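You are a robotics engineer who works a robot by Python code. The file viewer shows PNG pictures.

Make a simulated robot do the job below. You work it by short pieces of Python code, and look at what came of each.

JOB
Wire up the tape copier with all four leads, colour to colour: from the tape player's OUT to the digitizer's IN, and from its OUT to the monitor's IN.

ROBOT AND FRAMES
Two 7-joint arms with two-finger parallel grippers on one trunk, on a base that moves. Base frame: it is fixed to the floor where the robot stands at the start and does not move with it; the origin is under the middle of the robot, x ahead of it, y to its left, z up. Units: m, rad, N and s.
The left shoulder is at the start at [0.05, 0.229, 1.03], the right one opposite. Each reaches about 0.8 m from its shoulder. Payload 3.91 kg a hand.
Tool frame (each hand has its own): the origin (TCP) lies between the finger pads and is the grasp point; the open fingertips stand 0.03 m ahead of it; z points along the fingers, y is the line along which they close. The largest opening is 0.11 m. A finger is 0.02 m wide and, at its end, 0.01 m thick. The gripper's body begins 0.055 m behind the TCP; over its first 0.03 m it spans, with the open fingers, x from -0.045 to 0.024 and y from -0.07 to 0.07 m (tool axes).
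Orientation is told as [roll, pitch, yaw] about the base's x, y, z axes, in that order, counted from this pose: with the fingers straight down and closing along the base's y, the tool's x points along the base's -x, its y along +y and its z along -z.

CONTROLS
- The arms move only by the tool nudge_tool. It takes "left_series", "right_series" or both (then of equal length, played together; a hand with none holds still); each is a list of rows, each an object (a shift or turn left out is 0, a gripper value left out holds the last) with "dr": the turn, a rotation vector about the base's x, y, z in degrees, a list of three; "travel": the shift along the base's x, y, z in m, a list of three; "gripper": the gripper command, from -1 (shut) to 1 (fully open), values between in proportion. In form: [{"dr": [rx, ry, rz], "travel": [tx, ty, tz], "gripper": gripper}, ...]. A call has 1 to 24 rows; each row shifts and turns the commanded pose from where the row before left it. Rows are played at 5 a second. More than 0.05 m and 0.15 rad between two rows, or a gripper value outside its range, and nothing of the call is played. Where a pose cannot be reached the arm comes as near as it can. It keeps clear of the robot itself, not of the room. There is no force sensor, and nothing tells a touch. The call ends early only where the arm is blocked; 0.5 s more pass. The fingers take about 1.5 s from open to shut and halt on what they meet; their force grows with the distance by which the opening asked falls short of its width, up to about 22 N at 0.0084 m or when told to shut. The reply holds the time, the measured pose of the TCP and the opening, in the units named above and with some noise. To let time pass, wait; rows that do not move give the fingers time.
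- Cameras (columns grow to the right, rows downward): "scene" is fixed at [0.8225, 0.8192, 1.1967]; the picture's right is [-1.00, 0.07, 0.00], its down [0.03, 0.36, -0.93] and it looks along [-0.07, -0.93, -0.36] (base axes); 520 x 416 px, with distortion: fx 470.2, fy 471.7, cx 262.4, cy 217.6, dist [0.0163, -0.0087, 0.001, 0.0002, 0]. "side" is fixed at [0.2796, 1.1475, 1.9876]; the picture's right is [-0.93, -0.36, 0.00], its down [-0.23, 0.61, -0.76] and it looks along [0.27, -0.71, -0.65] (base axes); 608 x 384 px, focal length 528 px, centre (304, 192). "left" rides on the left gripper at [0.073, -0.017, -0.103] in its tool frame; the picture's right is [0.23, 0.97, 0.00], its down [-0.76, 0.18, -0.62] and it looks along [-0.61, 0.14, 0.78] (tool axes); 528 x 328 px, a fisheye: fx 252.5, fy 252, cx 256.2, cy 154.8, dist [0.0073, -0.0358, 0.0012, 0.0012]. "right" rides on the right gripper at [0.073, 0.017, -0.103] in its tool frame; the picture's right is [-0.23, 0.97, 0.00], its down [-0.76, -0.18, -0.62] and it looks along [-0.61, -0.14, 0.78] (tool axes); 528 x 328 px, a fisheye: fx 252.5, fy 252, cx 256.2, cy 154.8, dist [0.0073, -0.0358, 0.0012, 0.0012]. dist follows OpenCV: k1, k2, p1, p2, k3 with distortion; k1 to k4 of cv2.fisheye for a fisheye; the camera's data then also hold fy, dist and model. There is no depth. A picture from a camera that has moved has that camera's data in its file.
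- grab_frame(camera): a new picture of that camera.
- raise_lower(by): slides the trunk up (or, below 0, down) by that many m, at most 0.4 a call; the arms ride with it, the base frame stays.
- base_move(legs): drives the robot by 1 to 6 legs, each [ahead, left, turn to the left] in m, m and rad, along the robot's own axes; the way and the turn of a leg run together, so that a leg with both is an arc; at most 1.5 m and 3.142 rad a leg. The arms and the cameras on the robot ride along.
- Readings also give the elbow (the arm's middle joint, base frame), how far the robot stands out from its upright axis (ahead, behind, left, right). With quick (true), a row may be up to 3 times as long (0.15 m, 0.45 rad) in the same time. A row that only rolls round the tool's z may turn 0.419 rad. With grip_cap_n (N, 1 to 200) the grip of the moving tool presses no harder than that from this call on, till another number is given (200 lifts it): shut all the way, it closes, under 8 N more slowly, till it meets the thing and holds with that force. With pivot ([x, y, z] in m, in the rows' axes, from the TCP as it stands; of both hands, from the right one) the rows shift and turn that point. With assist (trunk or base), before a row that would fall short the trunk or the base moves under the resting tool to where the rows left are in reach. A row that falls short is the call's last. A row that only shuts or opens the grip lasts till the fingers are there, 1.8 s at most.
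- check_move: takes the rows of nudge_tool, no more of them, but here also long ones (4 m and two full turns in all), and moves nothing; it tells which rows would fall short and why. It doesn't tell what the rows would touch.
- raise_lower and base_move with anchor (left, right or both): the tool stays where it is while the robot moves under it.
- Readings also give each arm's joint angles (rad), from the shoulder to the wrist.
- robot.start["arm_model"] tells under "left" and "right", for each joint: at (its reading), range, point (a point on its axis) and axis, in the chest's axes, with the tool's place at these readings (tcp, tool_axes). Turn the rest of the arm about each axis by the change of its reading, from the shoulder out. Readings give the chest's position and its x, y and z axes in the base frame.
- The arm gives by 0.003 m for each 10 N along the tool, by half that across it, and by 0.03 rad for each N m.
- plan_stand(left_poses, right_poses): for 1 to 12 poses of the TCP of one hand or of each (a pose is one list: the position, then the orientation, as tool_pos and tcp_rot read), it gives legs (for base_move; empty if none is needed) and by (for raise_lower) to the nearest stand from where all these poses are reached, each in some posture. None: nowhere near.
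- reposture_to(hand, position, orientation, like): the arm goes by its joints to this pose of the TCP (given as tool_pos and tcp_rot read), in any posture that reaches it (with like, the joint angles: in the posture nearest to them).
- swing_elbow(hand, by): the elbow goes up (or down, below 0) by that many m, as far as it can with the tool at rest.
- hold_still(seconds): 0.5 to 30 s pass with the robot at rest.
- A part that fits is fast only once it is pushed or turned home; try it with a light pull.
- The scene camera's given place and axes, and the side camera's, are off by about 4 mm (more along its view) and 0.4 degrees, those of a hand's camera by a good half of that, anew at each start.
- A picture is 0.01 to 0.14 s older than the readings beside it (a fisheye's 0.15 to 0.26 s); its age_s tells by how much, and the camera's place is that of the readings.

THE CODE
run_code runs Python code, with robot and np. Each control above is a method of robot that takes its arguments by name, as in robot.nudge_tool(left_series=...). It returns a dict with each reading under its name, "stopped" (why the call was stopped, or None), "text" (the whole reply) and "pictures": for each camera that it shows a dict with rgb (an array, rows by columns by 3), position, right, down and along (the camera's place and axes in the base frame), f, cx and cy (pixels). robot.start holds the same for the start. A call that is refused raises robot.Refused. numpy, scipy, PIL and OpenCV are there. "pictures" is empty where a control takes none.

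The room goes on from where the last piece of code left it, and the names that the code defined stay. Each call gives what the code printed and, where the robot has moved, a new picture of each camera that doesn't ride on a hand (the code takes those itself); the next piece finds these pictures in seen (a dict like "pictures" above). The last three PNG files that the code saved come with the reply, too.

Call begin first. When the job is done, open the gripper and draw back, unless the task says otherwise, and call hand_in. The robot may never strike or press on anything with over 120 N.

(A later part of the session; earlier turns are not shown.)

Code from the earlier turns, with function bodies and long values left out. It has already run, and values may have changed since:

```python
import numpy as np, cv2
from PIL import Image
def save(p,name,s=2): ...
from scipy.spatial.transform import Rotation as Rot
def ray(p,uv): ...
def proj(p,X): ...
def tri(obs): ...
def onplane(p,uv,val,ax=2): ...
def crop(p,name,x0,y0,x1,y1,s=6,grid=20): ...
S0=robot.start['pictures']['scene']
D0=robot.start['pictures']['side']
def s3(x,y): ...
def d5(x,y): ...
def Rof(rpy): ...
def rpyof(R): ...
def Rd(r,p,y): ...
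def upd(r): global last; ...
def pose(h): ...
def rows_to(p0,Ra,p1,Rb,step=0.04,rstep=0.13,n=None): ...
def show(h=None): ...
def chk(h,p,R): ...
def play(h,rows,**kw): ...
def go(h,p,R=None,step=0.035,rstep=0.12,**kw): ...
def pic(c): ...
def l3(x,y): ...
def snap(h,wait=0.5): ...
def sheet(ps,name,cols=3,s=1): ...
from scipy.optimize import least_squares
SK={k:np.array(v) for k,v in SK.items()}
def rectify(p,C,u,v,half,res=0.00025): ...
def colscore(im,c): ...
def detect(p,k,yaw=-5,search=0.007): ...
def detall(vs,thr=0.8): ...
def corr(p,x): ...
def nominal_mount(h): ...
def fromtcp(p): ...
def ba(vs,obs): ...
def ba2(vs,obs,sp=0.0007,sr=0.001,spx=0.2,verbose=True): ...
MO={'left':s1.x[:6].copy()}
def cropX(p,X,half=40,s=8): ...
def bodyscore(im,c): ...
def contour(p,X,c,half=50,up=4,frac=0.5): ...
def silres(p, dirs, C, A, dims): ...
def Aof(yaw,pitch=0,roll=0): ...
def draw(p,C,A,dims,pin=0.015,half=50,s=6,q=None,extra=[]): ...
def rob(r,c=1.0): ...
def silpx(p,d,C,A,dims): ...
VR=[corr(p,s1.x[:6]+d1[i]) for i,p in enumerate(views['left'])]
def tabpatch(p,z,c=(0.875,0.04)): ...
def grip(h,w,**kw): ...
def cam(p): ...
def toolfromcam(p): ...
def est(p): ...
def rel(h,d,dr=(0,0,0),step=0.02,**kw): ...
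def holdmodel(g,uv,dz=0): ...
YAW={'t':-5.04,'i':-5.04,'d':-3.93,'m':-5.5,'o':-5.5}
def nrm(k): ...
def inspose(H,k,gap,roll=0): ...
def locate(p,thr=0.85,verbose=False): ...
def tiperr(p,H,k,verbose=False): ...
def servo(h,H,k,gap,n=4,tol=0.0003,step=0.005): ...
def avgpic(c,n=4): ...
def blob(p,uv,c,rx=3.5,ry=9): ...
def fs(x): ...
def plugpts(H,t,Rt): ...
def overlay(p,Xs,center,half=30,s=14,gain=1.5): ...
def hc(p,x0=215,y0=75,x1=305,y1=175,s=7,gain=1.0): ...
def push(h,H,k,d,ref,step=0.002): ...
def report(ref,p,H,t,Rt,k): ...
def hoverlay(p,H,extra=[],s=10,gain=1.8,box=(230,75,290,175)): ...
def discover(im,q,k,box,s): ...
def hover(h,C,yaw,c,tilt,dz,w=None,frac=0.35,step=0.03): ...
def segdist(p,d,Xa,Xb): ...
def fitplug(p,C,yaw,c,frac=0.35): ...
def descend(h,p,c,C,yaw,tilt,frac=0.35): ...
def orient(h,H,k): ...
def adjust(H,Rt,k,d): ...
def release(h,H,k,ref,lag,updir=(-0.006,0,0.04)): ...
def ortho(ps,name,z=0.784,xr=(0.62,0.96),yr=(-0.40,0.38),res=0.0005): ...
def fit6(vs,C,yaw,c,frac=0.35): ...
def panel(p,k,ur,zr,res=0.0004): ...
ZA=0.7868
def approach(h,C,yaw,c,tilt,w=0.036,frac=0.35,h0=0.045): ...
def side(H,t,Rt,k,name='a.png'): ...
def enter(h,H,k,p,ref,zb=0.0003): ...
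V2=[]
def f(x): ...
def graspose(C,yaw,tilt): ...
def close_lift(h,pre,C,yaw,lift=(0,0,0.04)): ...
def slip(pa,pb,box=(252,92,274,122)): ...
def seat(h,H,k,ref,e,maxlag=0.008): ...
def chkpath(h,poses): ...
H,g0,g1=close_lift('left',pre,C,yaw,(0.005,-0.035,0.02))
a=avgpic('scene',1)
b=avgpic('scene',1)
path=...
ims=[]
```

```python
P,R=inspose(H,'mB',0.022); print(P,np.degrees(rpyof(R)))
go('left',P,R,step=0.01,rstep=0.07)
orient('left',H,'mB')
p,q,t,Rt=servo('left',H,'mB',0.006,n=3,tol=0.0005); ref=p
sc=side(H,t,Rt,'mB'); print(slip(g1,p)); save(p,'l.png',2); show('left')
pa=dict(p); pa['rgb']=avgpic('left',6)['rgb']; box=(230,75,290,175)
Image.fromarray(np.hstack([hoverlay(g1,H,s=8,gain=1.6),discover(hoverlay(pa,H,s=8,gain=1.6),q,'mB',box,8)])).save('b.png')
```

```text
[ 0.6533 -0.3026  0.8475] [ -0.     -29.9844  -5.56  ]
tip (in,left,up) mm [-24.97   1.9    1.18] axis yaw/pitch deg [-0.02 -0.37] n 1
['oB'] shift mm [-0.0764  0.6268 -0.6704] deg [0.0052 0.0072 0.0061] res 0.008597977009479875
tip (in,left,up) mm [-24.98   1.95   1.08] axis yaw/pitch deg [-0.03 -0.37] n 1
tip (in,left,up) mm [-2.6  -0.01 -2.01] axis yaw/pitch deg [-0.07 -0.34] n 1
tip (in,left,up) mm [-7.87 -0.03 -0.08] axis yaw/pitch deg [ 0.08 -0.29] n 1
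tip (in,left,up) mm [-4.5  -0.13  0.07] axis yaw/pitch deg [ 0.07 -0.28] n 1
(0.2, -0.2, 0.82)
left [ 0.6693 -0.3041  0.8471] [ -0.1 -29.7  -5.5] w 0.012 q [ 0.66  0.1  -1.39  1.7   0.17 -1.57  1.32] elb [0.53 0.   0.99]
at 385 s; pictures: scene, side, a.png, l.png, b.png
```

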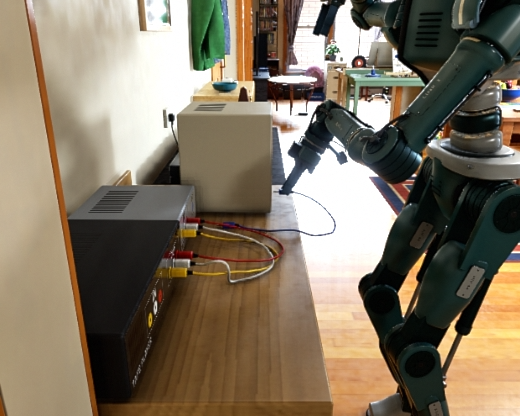

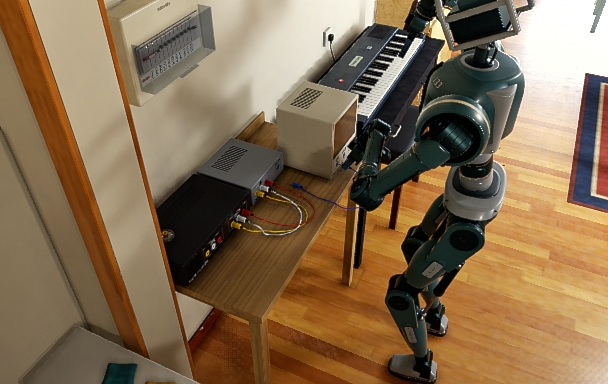

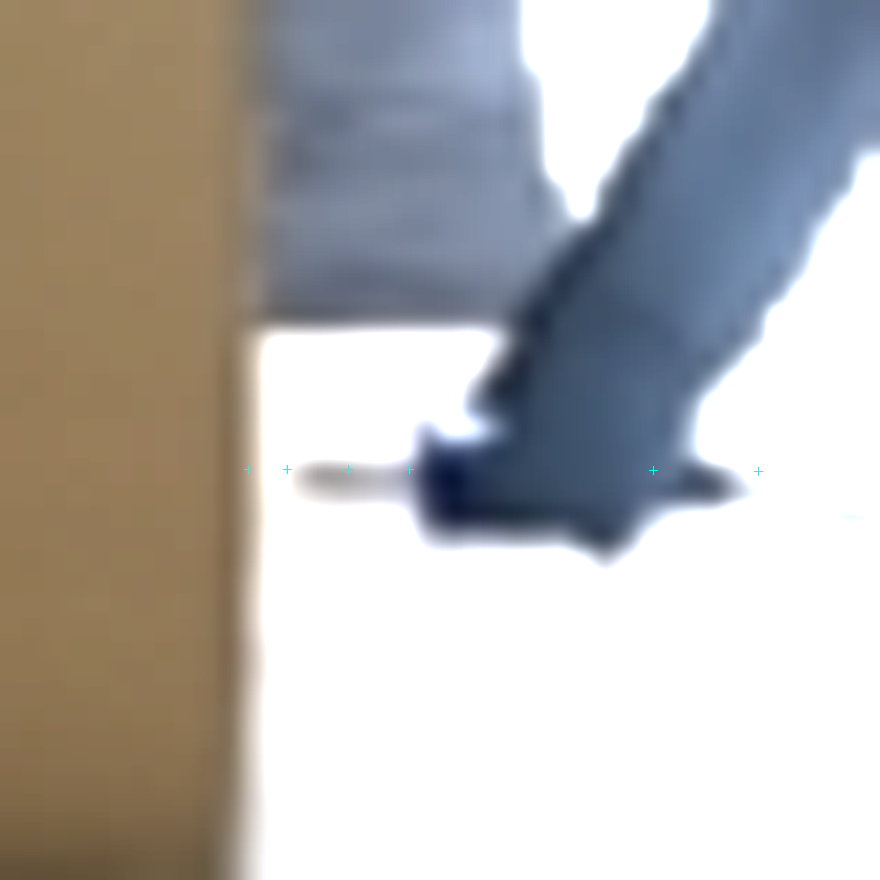

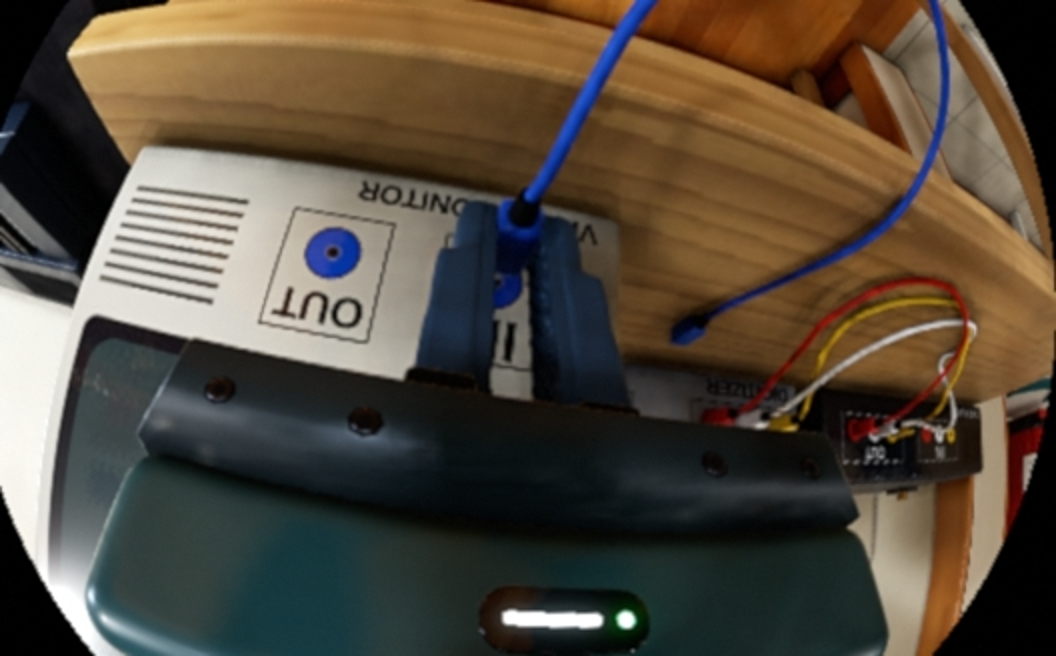

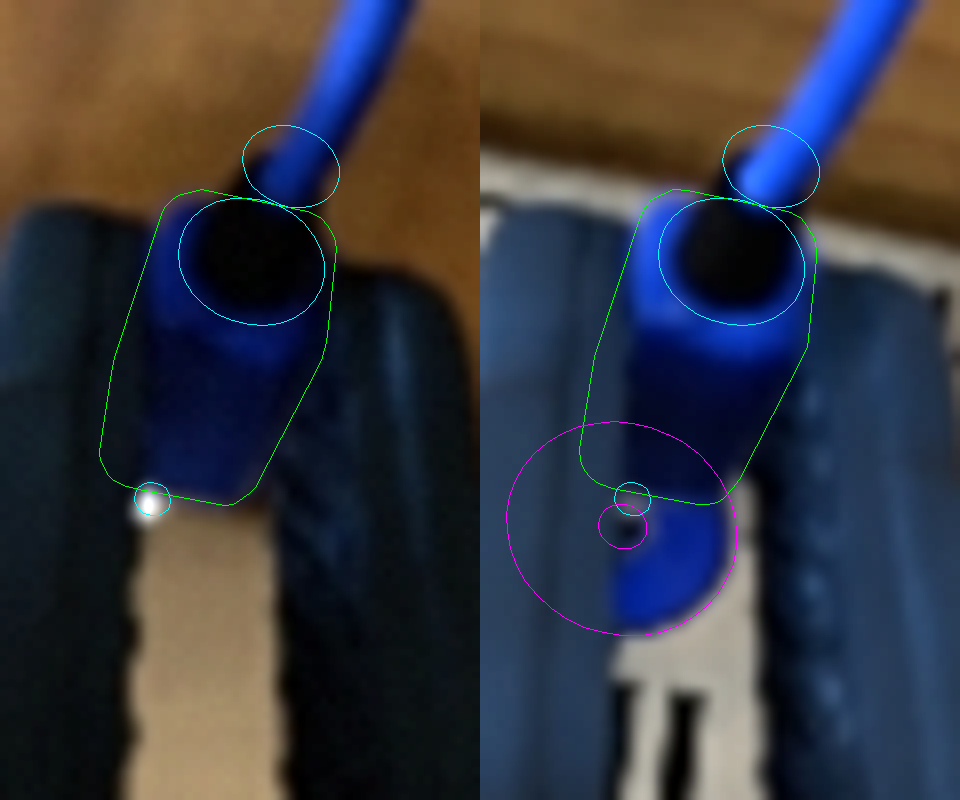

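```python
adjust(H,Rt,'mB',[0,0,-0.0002])
p,e,t,Rt=enter('left',H,'mB',p,ref,0.0001)
lag=None
if e[0]>0.0033 and abs(slip(ref,p)[1])<0.5:
    p,e,t,Rt,lag=seat('left',H,'mB',ref,e)
locate(p,verbose=True)
sc=corr(avgpic('scene',3),MO['scene'])
o=overlay(sc,plugpts(H,t,Rt)+[SK['mB']],t+Rt@(H['tip']-0.02*H['ax']),half=25,s=12,gain=1.0)
Image.fromarray(np.hstack([hc(ref,s=6,gain=1.5),hc(p,s=6,gain=1.5),o])).save('a.png')
```

```text
tip (in,left,up) mm [-4.5  -0.13 -0.13] axis yaw/pitch deg [ 0.07 -0.28] n 1
tip (in,left,up) mm [-1.45 -0.92  0.75] axis yaw/pitch deg [ 0.04 -0.36] n 1
   slip px (0.0, -0.2, 0.97) w 0.012
tip (in,left,up) mm [ 1.67 -0.21 -0.33] axis yaw/pitch deg [ 0.06 -0.31] n 1
   slip px (0.0, 0.0, 0.96) w 0.012
tip (in,left,up) mm [ 4.21 -0.47 -0.64] axis yaw/pitch deg [-0.11 -0.45] n 1
   slip px (-0.2, 0.0, 0.95) w 0.012
tip (in,left,up) mm [ 6.4  -0.23 -0.28] axis yaw/pitch deg [ 0.04 -0.31] n 1
   slip px (-0.2, 0.0, 0.93) w 0.012
tip (in,left,up) mm [ 8.17 -0.46 -0.69] axis yaw/pitch deg [ 0.02 -0.52] n 1
   slip px (-0.2, 0.0, 0.94) w 0.012
tip (in,left,up) mm [ 9.25 -0.37 -0.49] axis yaw/pitch deg [-0.21 -0.89] n 1
   slip px (-0.2, 0.0, 0.93) w 0.012
tip (in,left,up) mm [11.31 -0.16 -0.07] axis yaw/pitch deg [-0.27 -0.94] n 1
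   slip px (-0.2, -0.2, 0.93) w 0.012
tip (in,left,up) mm [13.38 -0.29 -0.44] axis yaw/pitch deg [-0.05 -0.84] n 1
   slip px (0.0, -0.2, 0.93) w 0.012
tip (in,left,up) mm [13.67 -0.37 -0.44] axis yaw/pitch deg [-0.17 -1.19] n 1
   slip px (0.0, -0.2, 0.93) w 0.012
seated, lag 0.004833758517150148
['oB'] shift mm [ 0.1343  0.9778 -0.4532] deg [0.0059 0.003  0.0082] res 0.010265660845302657
at 396 s; pictures: scene, side, a.png
```

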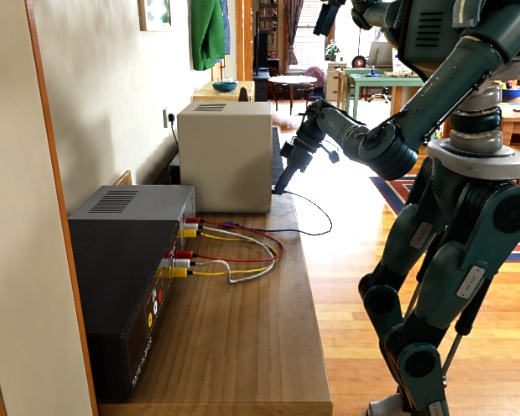

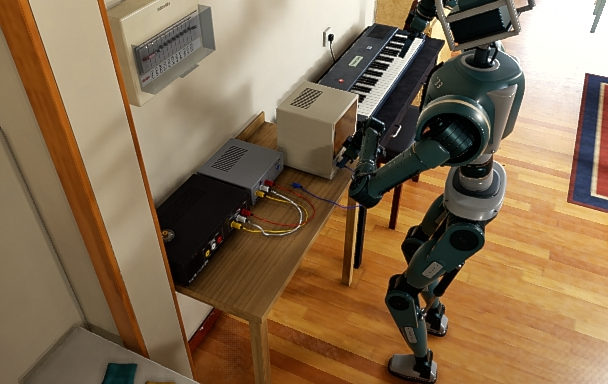

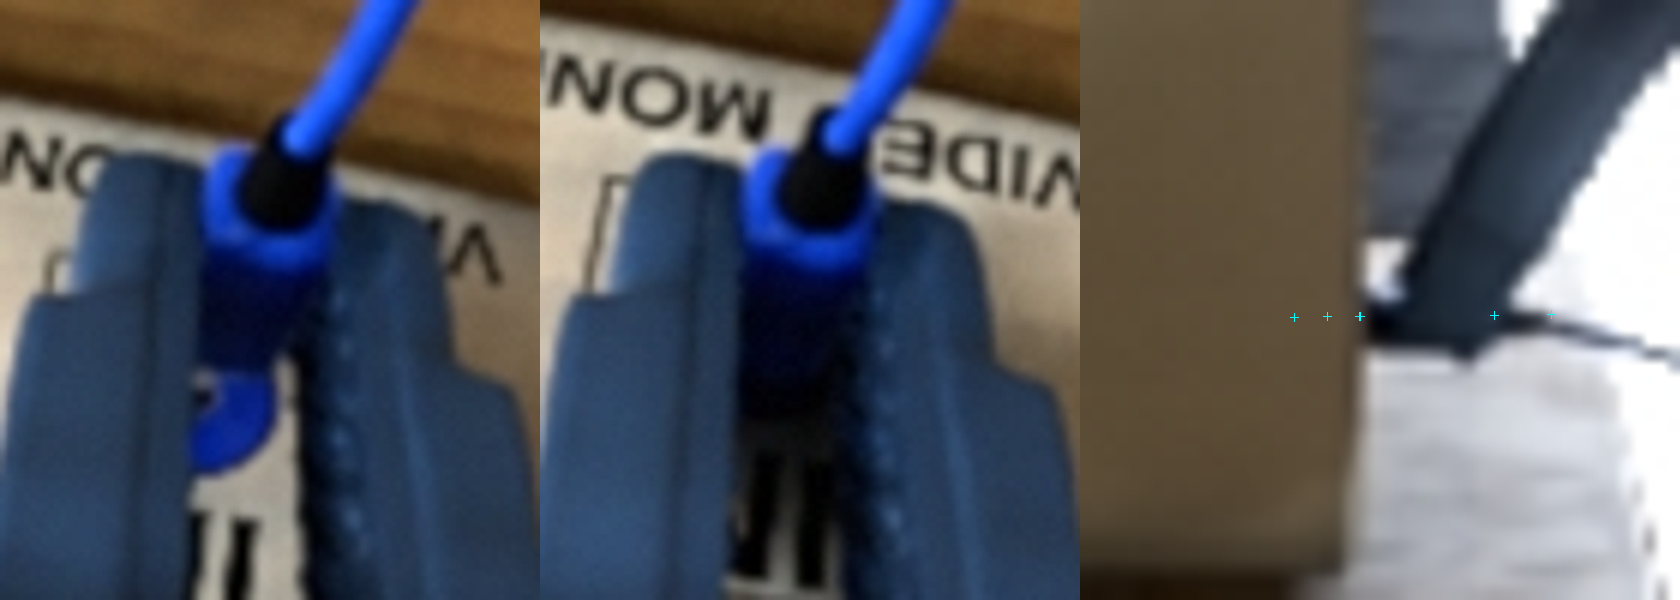

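```python
u0=detect(cam(p),'oB')[0]
p,e,t,Rt=push('left',H,'mB',[0.0015,0,0],ref); u1=detect(cam(p),'oB')[0]; print(u0,u1)
p=release('left',H,'mB',ref,lag+0.0015+0.001,updir=(-0.022,0.002,0.04))
rel('left',[-0.01,0.02,0.03])
go('left',[0.66,-0.22,0.93],Rd(0,-25,-5)); grip('left',0.05)
go('left',[0.78,-0.175,0.89],Rd(0,-15,5))
p=snap('left'); save(p,'l.png',3); show('left')
```

```text
tip (in,left,up) mm [13.67 -0.41 -0.46] axis yaw/pitch deg [-0.15 -1.27] n 1
   slip px (0.0, -0.2, 0.93) w 0.012
[162.853  113.7375] [162.8763 113.7387]
tip (in,left,up) mm [13.25 -0.29 -0.34] axis yaw/pitch deg [-0.16 -0.76] n 1
   slip px (-0.2, 0.0, 0.92) w 0.012
tip (in,left,up) mm [15.47  1.17 -0.16] axis yaw/pitch deg [ 0.26 -0.18] n 1
left [ 0.7815 -0.1741  0.8906] [ -0.1 -15.    4.8] w 0.0499 q [ 0.8   0.3  -1.04  1.57  0.6  -1.63  1.05] elb [0.56 0.06 1.03]
at 405 s; pictures: scene, side, a.png, l.png
```

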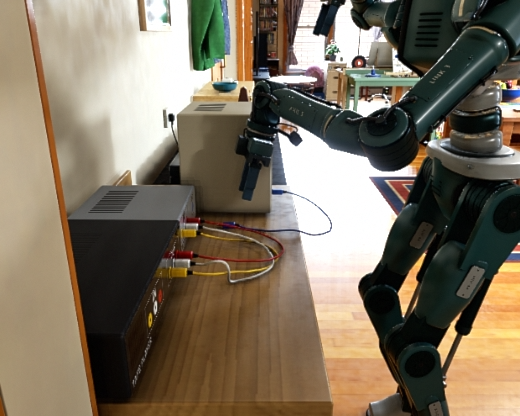

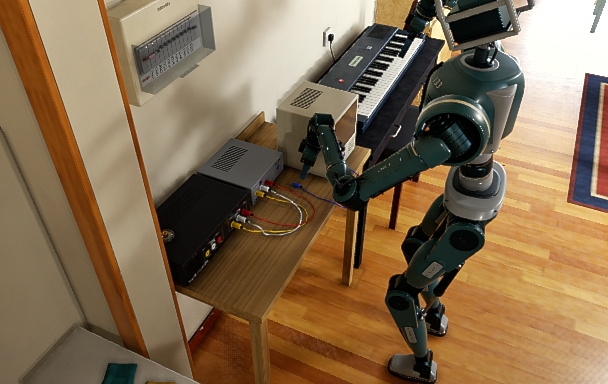

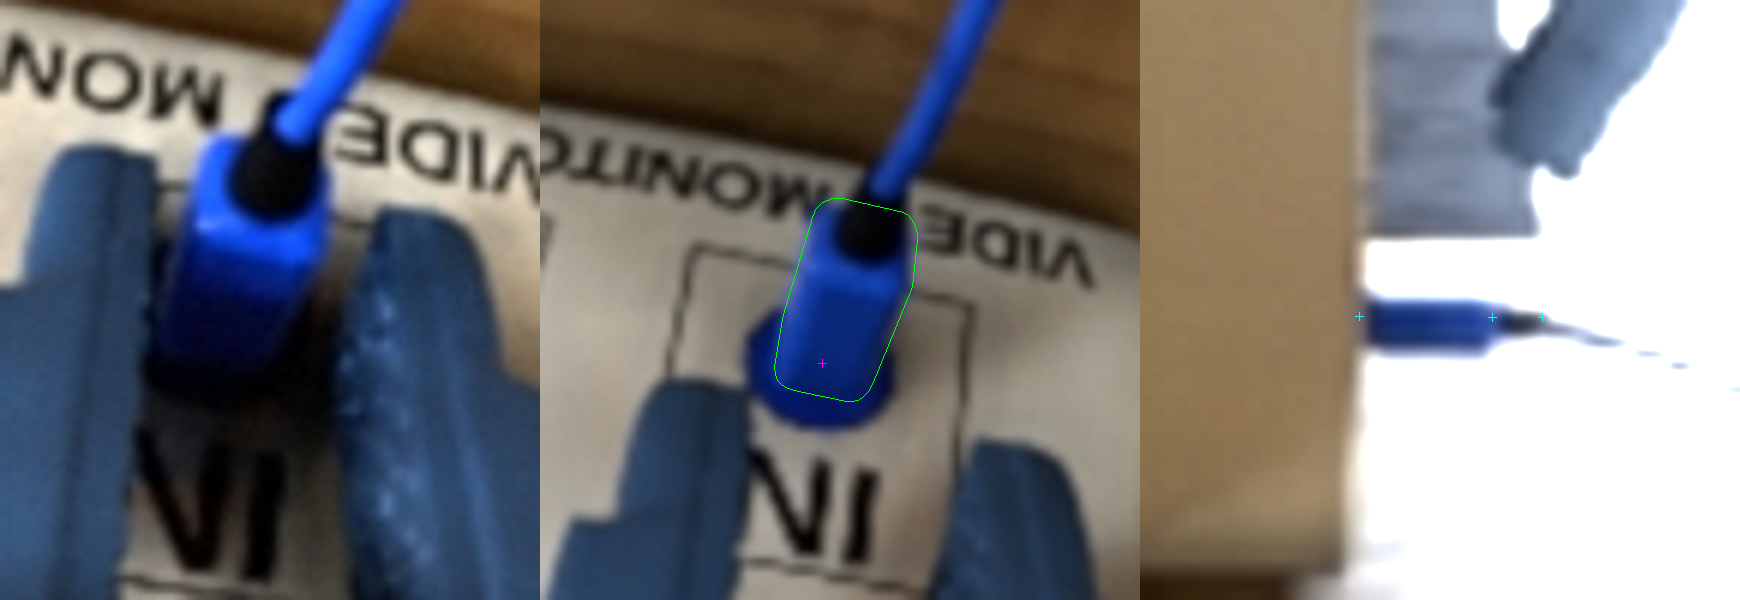

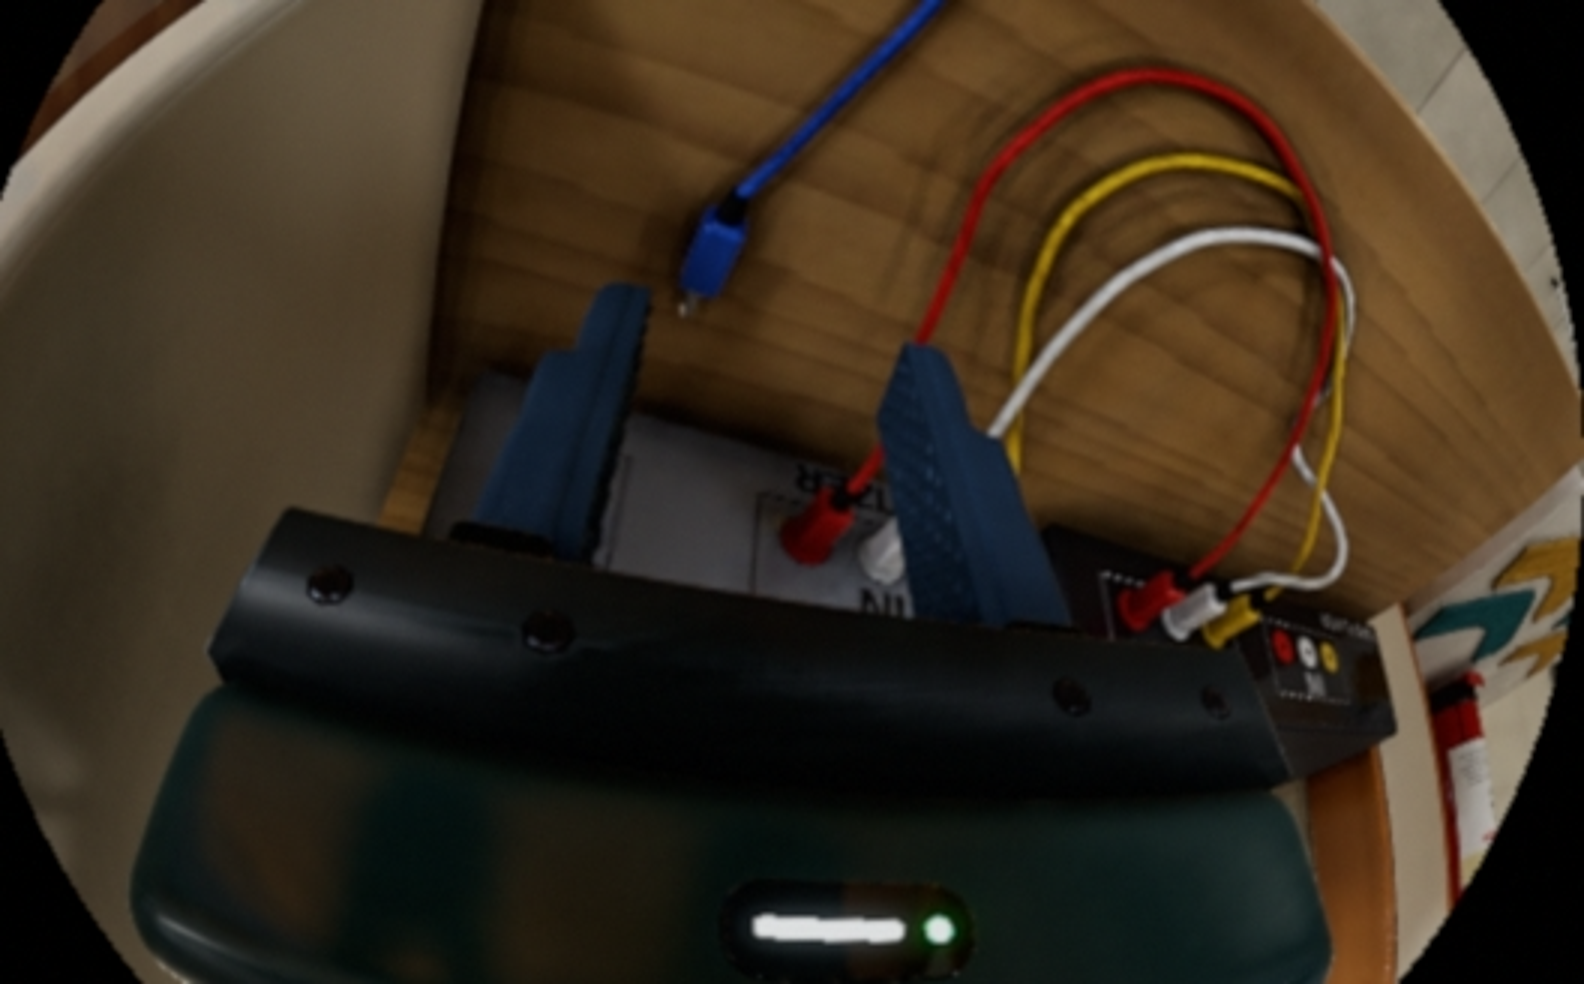

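```python
vs=[locate(p,verbose=True)[0]]
for P,e in [([0.81,-0.165,0.87],(0,-10,-35)),([0.83,-0.17,0.875],(0,-15,35))]:
    go('left',P,Rd(*e)); p=snap('left'); vs.append(locate(p,verbose=True)[0])
C=onplane(vs[0],s3(714,255),ZA+0.004); C[2]=ZA; print(C)
x,im=fit6(vs,C,np.radians(-8),'B'); Image.fromarray(im).save('b.png'); sheet(vs,'a.png',3,1)
Hn={'tip':np.array([-0.029,0.00016,0.0315]),'ax':np.array([-0.985,0,0.1736])}
P,R=inspose(Hn,'dB',-0.02,roll=-15); print(P,np.degrees(rpyof(R)))
chkpath('left',[(graspose(x[:3],x[3],10)),(P,R)])
```

```text
['iW'] shift mm [ 1.1586 -0.2317  1.2969] deg [ 0.0288 -0.0283 -0.0308] res 0.04337272749855671
['dB'] shift mm [0.308  0.5163 0.0918] deg [ 0.0036 -0.0034  0.007 ] res 0.008251820251069845
ERR left [ 0.0012  0.0025 -0.0012] 0.021645303173904947
['dB'] shift mm [ 0.1937 -0.0329  0.2144] deg [ 0.0001 -0.0033 -0.0006] res 0.0024795208463410344
[ 0.8248 -0.1838  0.7868]
C [ 0.8261 -0.184   0.7874] yaw,pitch(down+),roll [-4.1 -0.2  0.1] res 0.31
[ 0.895  -0.2042  0.8486] [-15.2205  -9.6515  -1.3183]
every row is in reach
at 411 s; pictures: scene, side, b.png, a.png
```

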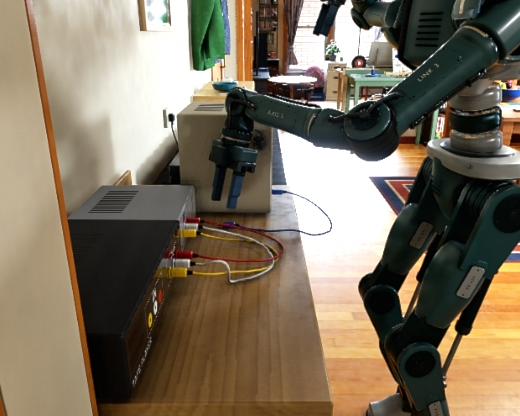

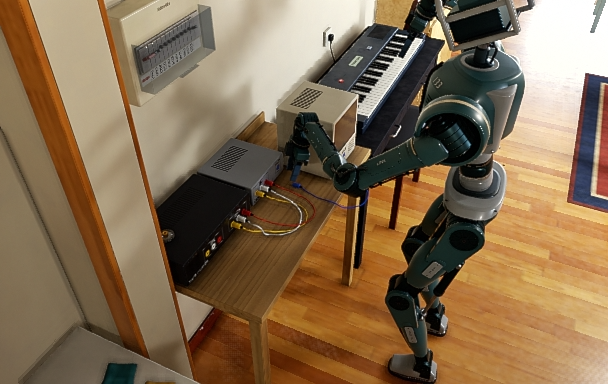

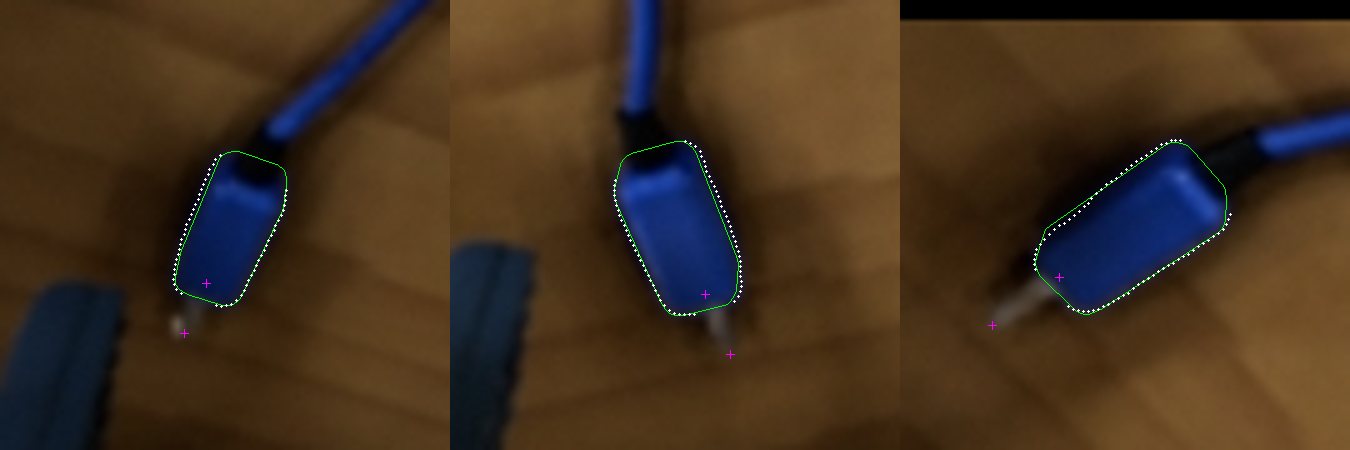

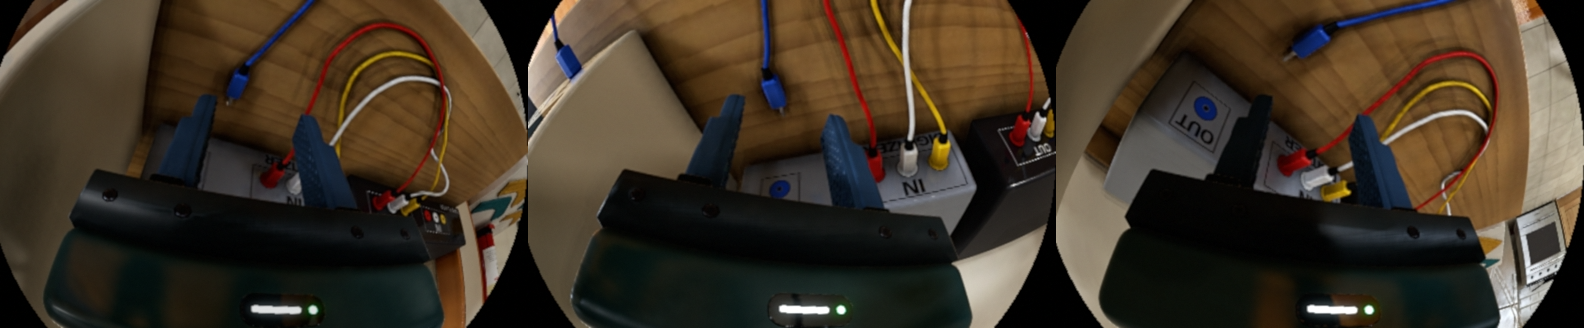

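```python
show('left'); print('camera',p['position'])
crop(avgpic('side',3),'c.png',270,100,370,200,8)
rel('left',[0,0.015,0],[0,0,-12]); go('left',[0.815,-0.175,0.875],Rd(0,-10,-4)); show('left')
a=avgpic('scene',4); b=avgpic('side',4)
def shift(pa,pb,box):
    x0,y0,x1,y1=box
    g=lambda p:cv2.resize(p['rgb'][y0-3:y1+3,x0-3:x1+3].astype(np.float32).mean(2),None,fx=10,fy=10,interpolation=cv2.INTER_CUBIC)
    m=cv2.matchTemplate(g(pb),g(pa)[30:-30,30:-30],cv2.TM_CCOEFF_NORMED); j,i=np.unravel_index(m.argmax(),m.shape); return float(i-30)/10,float(j-30)/10,round(float(m.max()),2)
print('monitor back-left corner',shift(S0,a,(174,100,205,125)),'bottom front corner',shift(S0,a,(258,202,274,216)),'side view top',shift(D0,b,(285,82,312,108)))
```

```text
left [ 0.8313 -0.168   0.8734] [ -1.1 -14.6  34.1] w 0.0499 q [ 0.84  0.14 -0.96  1.24  0.49 -1.62  1.39] elb [0.57 0.01 1.03]
camera [ 0.7589 -0.2356  0.9556]
left [ 0.8161 -0.1748  0.8759] [ 0.  -9.9 -4.1] w 0.0499 q [ 0.87  0.24 -1.03  1.32  0.71 -1.55  0.78] elb [0.57 0.05 1.05]
monitor back-left corner (0.1, 0.0, 0.99) bottom front corner (0.1, 0.0, 1.0) side view top (0.0, 0.0, 0.98)
at 413 s; pictures: scene, side, c.png
```

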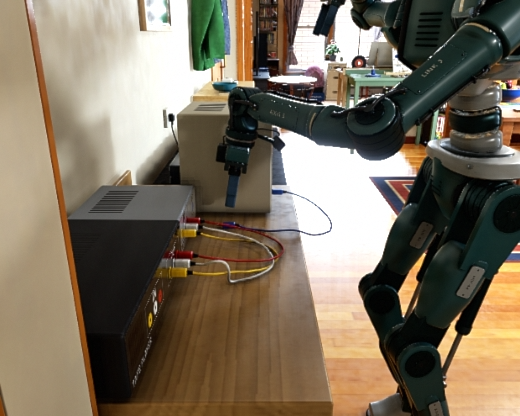

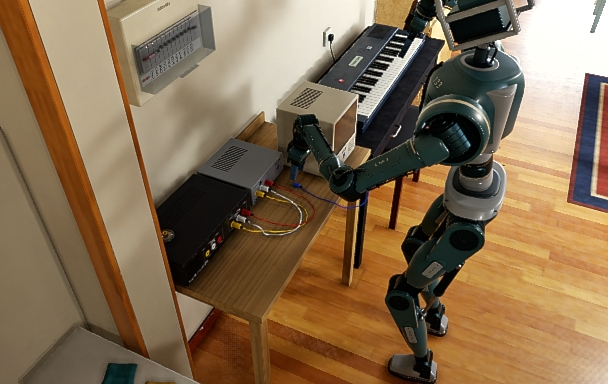

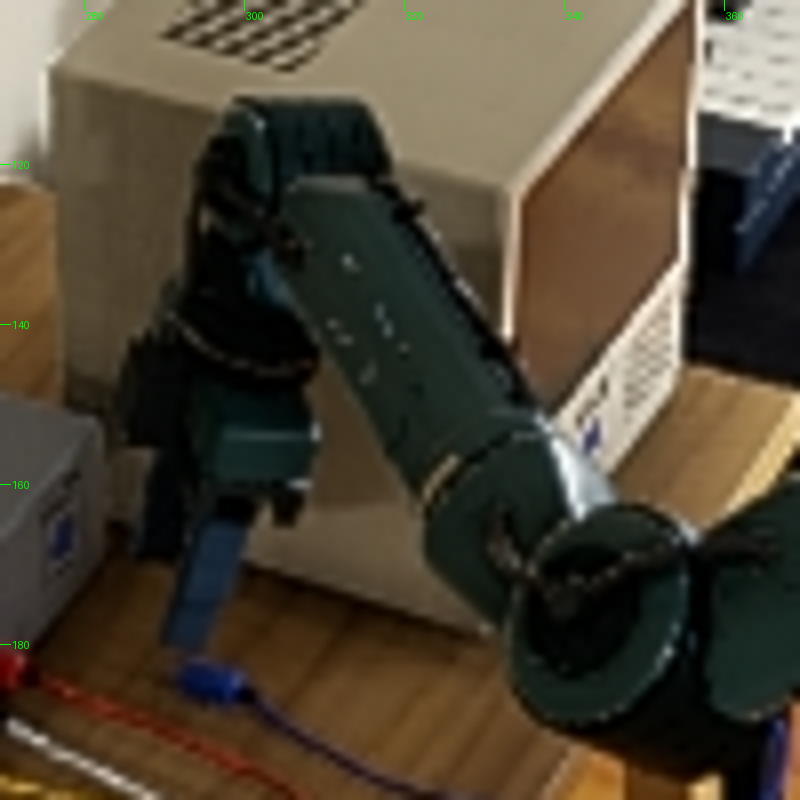

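```python
GP={'clear':0.0012,'back':0.001}
pre,C,yaw=approach('left',np.array([0.8258,-0.184,ZA]),np.radians(-5),'B',10,w=0.036,h0=0.04,frac=0.42)
```

```text
n 1 plug [ 0.8261 -0.1836  0.7868] -4.3 tool [ 0.8192 -0.1832  0.8522] reading z 0.8522 0.8515 in tool [0.0043 0.0001 0.0657]
n 1 plug [ 0.8256 -0.1841  0.7868] -3.4 tool [ 0.8213 -0.184   0.8282] reading z 0.8286 0.8285 in tool [0.0029 0.0003 0.0415]
n 0 plug [ 0.8247 -0.1832  0.7868] -2.6 tool [ 0.8205 -0.1821  0.8105] reading z 0.8128 0.8105 in tool [-0.0001 -0.0007  0.0241]
at 418 s; pictures: scene, side, b.png, l.png
```

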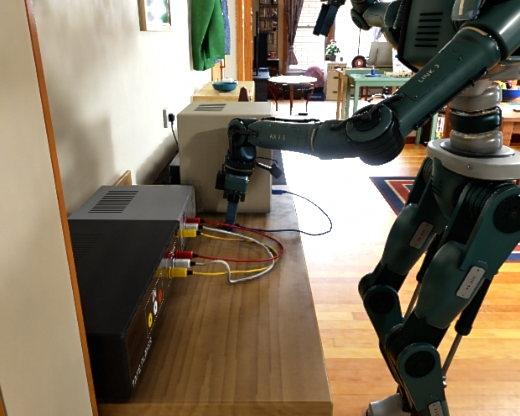

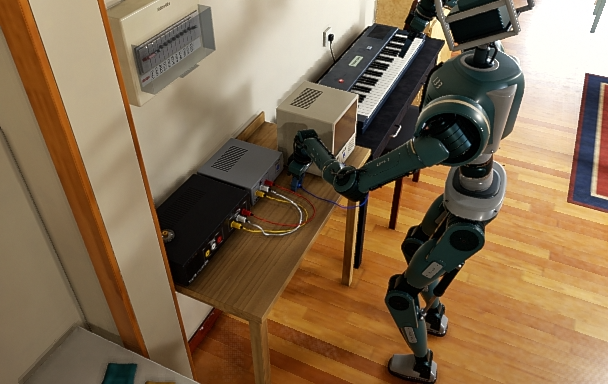

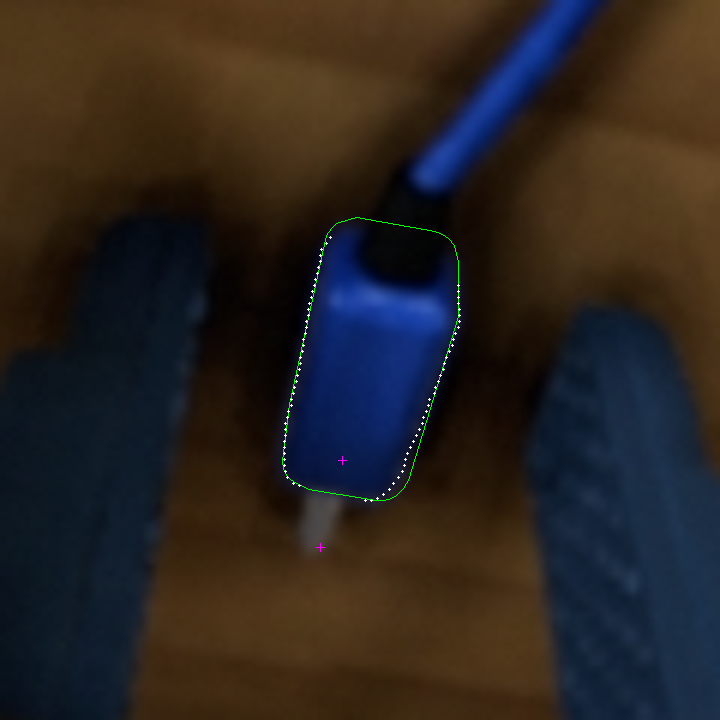

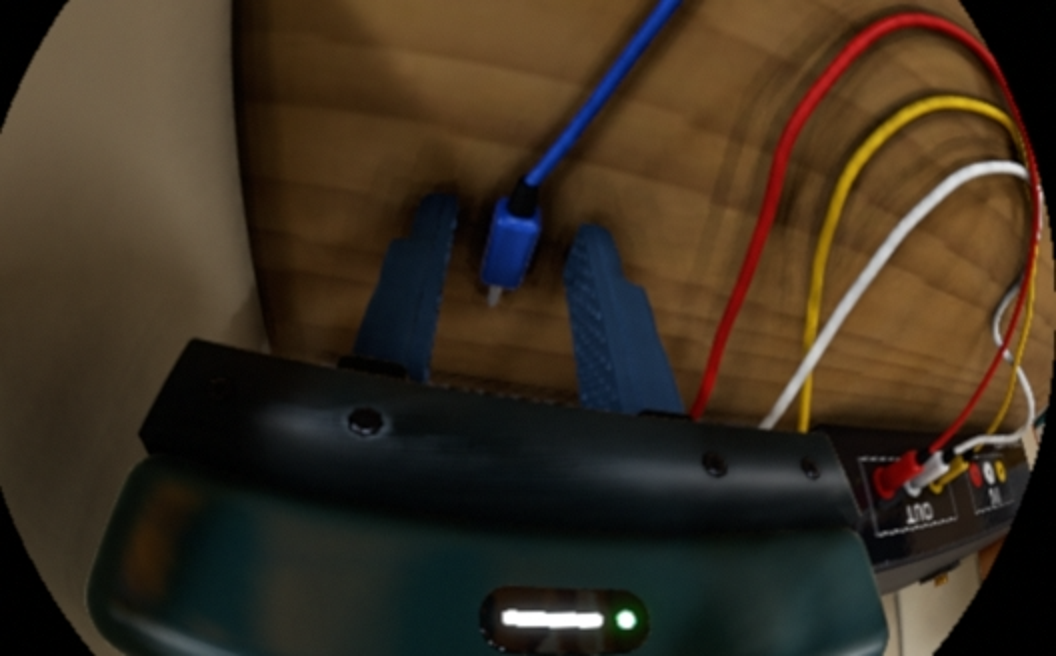

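```python
H,g0,g1=close_lift('left',pre,C,yaw,(0.005,0,0.037))
P,R=inspose(H,'dB',0.012,roll=-15); print(P,np.degrees(rpyof(R)))
go('left',[0.84,-0.188,0.85],R,step=0.01,rstep=0.07)
go('left',P,R,step=0.008)
p=snap('left'); e,a,q,t,Rt=tiperr(p,H,'dB',True); ref=p
sc=side(H,t,Rt,'dB'); print(slip(g1,p)); save(p,'l.png',3); show('left')
```

```text
{'tip': array([-0.029 ,  0.0002,  0.0308]), 'ax': array([-0.9841,  0.    ,  0.1778])} w 0.012 0.012 slip (-0.8, 0.0, 0.87)
[ 0.8632 -0.2023  0.8478] [-15.2316  -9.8875  -1.2531]
[] shift mm [0. 0. 0.] deg [0. 0. 0.] res None
tip (in,left,up) mm [-11.21  -2.5   -2.22] axis yaw/pitch deg [0.01 0.39] n 0
(-0.2, 0.2, 0.94)
left [ 0.8622 -0.204   0.8464] [-15.3 -10.3  -1.3] w 0.012 q [ 0.88  0.14 -0.93  0.99  0.86 -1.26  0.56] elb [0.58 0.02 1.05]
at 425 s; pictures: scene, side, b.png, a.png, l.png
```

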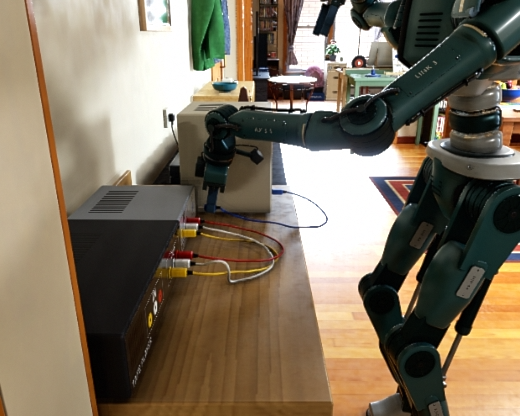

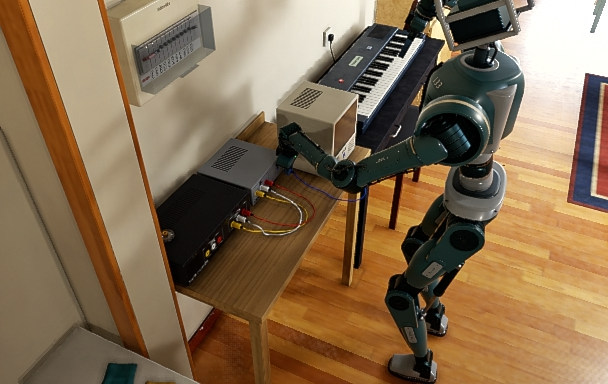

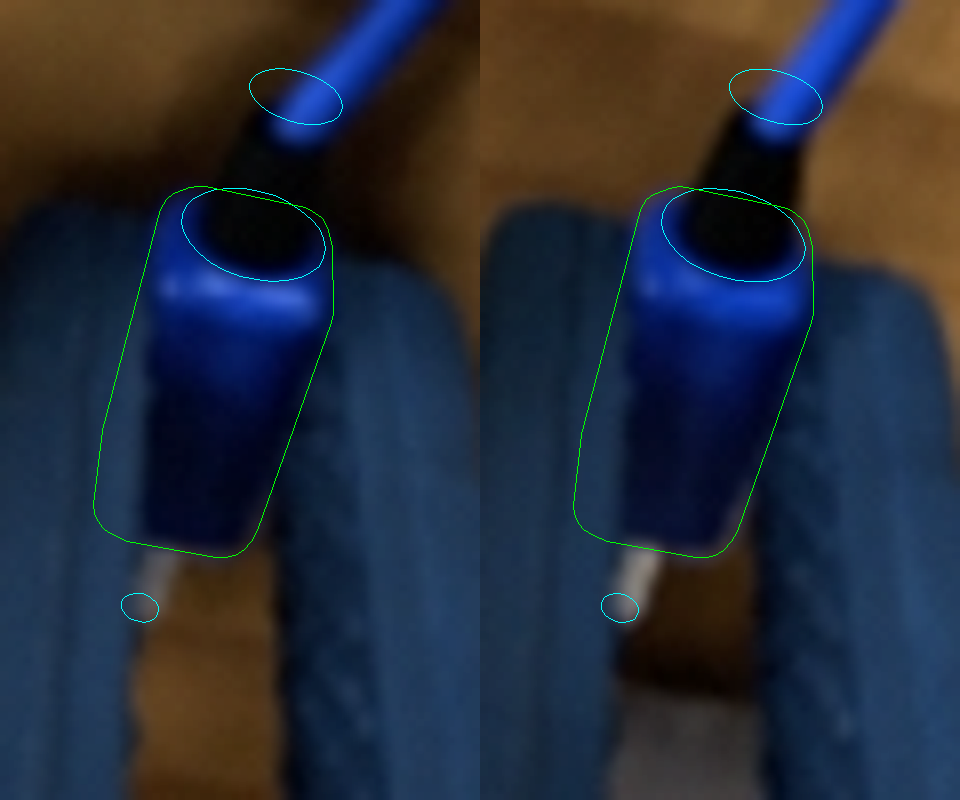

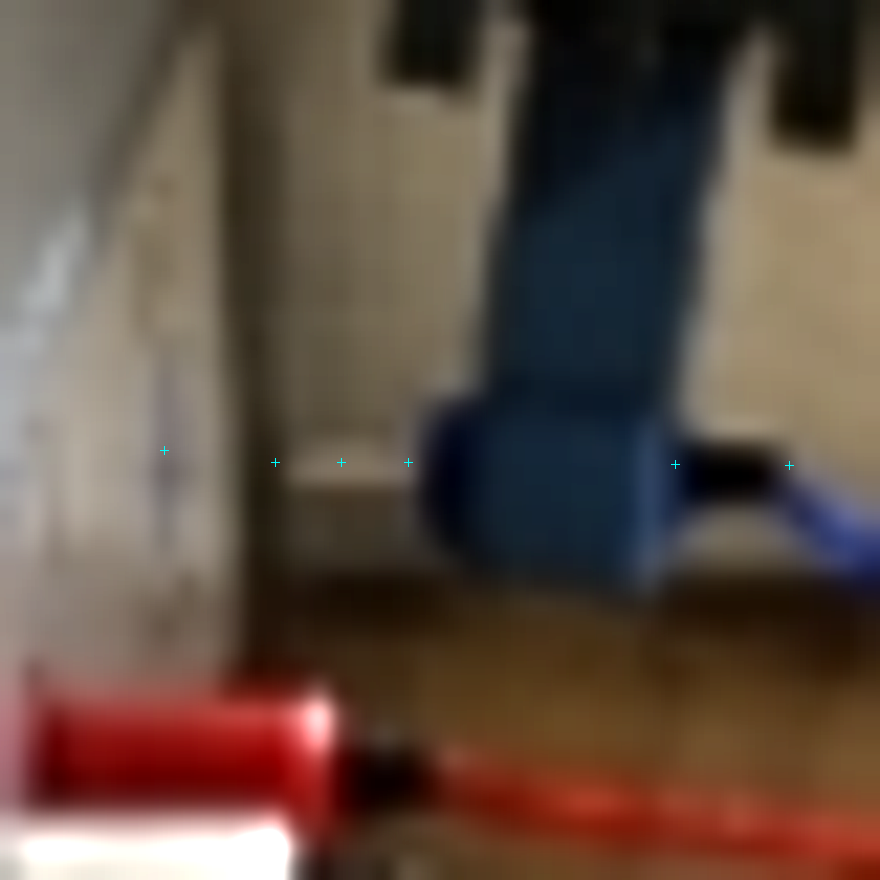

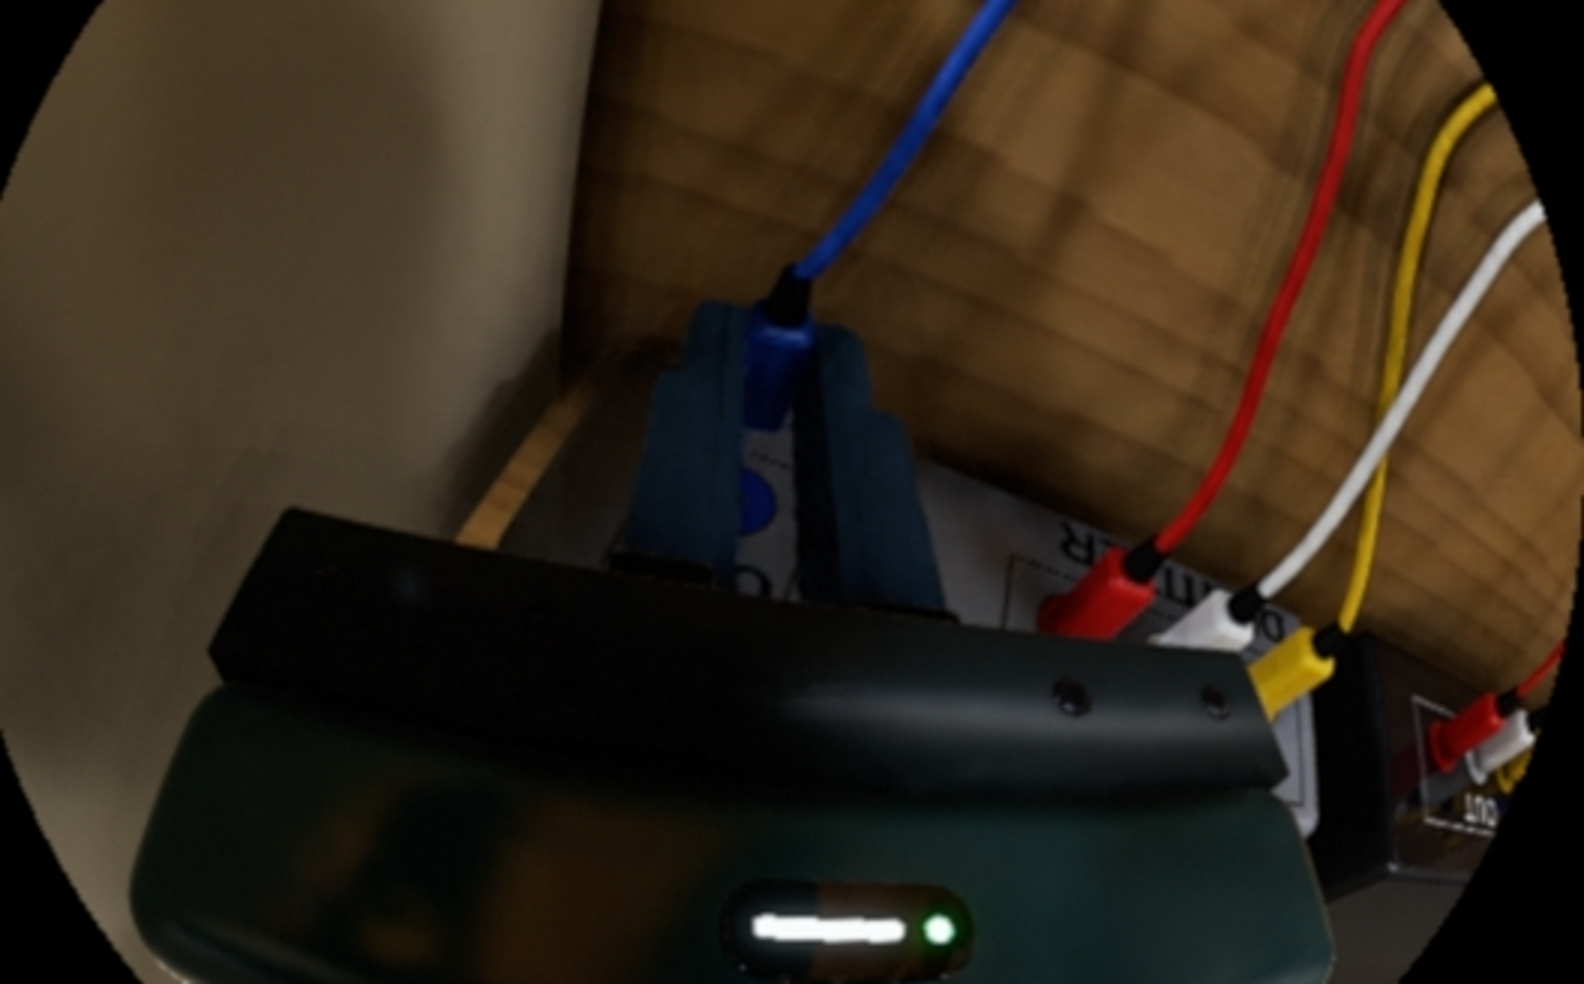

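```python
Ad=Aof(np.radians(YAW['d'])); U,V=-Ad[:,1],-Ad[:,2]
XR=SK['dB']+0.088*Ad[:,1]+0.001*Ad[:,0]; XR[2]=0.797
refv=locate(V2[0])[0]
def gray(im): g=np.log(im.astype(np.float32).mean(2)+8); return g
def matchR(c,X,half=0.0105,search=0.005):
    T=gray(rectify(refv,XR,U,V,half)[0]); I=gray(rectify(c,X,U,V,half+search)[0])
    T=T[:,12:]; I=I[:,12:]
    m=cv2.matchTemplate(I,T,cv2.TM_CCOEFF_NORMED); j,i=np.unravel_index(m.argmax(),m.shape); n=(m.shape[0]-1)/2
    return proj(c,X+(i-n)*0.00025*U+(j-n)*0.00025*V),float(m.max())
ob=[]
for c,dx in [(refv,0),(locate(V2[2])[0],0),(VR[4],0.00044),(VR[6],0.00044),(VR[7],0.00044),(VR[8],0.00044)]:
    c=dict(c); c['position']=c['position']+[dx,0,0]
    uv,s_=matchR(c,XR); print(uv,round(s_,2))
    if s_>0.85: ob.append((c,uv))
XR3,res=tri(ob); print(XR3,XR3-XR,res)
def halfdisc(c):
    im,uv,g=rectify(c,SK['dB'],U,V,0.019); s=colscore(im,'B')
    col,row=uv[...,0],uv[...,1]
    vis=(col>249.0-(row-150)*0.06)&(col<263)&(row>146.5)&~((col<254)&(row<156))&(row<192)
    best=None; gx,gy=np.meshgrid(g,g); gx,gy,sv=gx[vis],gy[vis],s[vis]
    def sc_(x):
        r=np.hypot(gx-x[0],gy-x[1]); t=1/(1+np.exp((r-0.0102)/0.00045))*1/(1+np.exp((0.003-r)/0.0004))
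        return -np.corrcoef(t,sv)[0,1]
    from scipy.optimize import minimize
    o=minimize(lambda y:sc_(y*1e-3),[0,0],method='Nelder-Mead',options={'initial_simplex':[[0,0],[1,0],[0,1]],'xatol':0.02})
    return proj(c,SK['dB']+o.x[0]*1e-3*U+o.x[1]*1e-3*V),-o.fun
_locate=locate
def locate(p,thr=0.85,verbose=False):
    if not LASTMODE: return _locate(p,thr,verbose)
    c=cam(p); ob=[]
    uv,s1_=matchR(c,XR3)
    if s1_>0.75: ob.append((XR3,uv,0.2))
    uv,s2_=halfdisc(c)
    if s2_>0.85 and USEDISC: ob.append((SK['dB'],uv,0.35))
    def mk(x):
        q=dict(c); q['position']=c['position']+x[:3]; M=Rot.from_rotvec(x[3:]).as_matrix()
        for a in ('right','down','along'): q[a]=M@c[a]
        return q
    s=least_squares(lambda x:np.concatenate([np.ravel([(proj(mk(x),X)-uv)/sg for X,uv,sg in ob]),x[:3]/0.001,x[3:]/0.0007]),np.zeros(6),x_scale=0.001)
    if verbose: print('scores',round(s1_,2),round(s2_,2),'shift',s.x[:3]*1000,'res',s.fun[:-6].round(1))
    q=mk(s.x); t,Rt=toolfromcam(p); M=Rot.from_rotvec(s.x[3:]).as_matrix()
    return q,q['position']+M@(t-c['position']),M@Rt,len(ob)
LASTMODE=True; USEDISC=True
_snap=snap
def snap(h,wait=0.5):
    p=_snap(h,wait); p['rgb']=np.mean([p['rgb']]+[pic(h)['rgb'] for _ in range(2)],0).round().astype(np.uint8); return p
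p=snap('left'); e,a,q,t,Rt=tiperr(p,H,'dB',True)
box=(230,115,290,195)
Image.fromarray(np.hstack([discover(hoverlay(p,H,s=9,gain=3,box=box),q,'dB',box,9),cv2.resize(np.vstack([rectify(refv,XR,U,V,0.0105)[0],np.clip(rectify(q,XR3,U,V,0.0105)[0]*2.0,0,255).astype(np.uint8)]),(360,720))])).save('b.png')
sc=side(H,t,Rt,'dB')
```

```text
[279.3046 119.8527] 1.0
[302.7108 138.4748] 0.95
[116.1882  66.5596] 0.94
[209.691  127.5583] 0.95
[262.2208 112.62  ] 0.92
[204.3092 120.6271] 0.96
[ 0.9153 -0.124   0.7973] [-0.0003  0.      0.0003] [array([0.1, 0. ]), array([-0. ,  0.1]), array([ 0.1, -0.1]), array([-0.1, -0.1]), array([-0.1,  0. ]), array([0., 0.])]
scores 0.9 0.99 shift [-0.5164  1.6321 -0.3817] res [ 0.1  0.1  0.3 -0.2]
tip (in,left,up) mm [-11.88  -0.87  -2.76] axis yaw/pitch deg [0.02 0.37] n 2
at 425 s; pictures: scene, side, b.png, a.png
```

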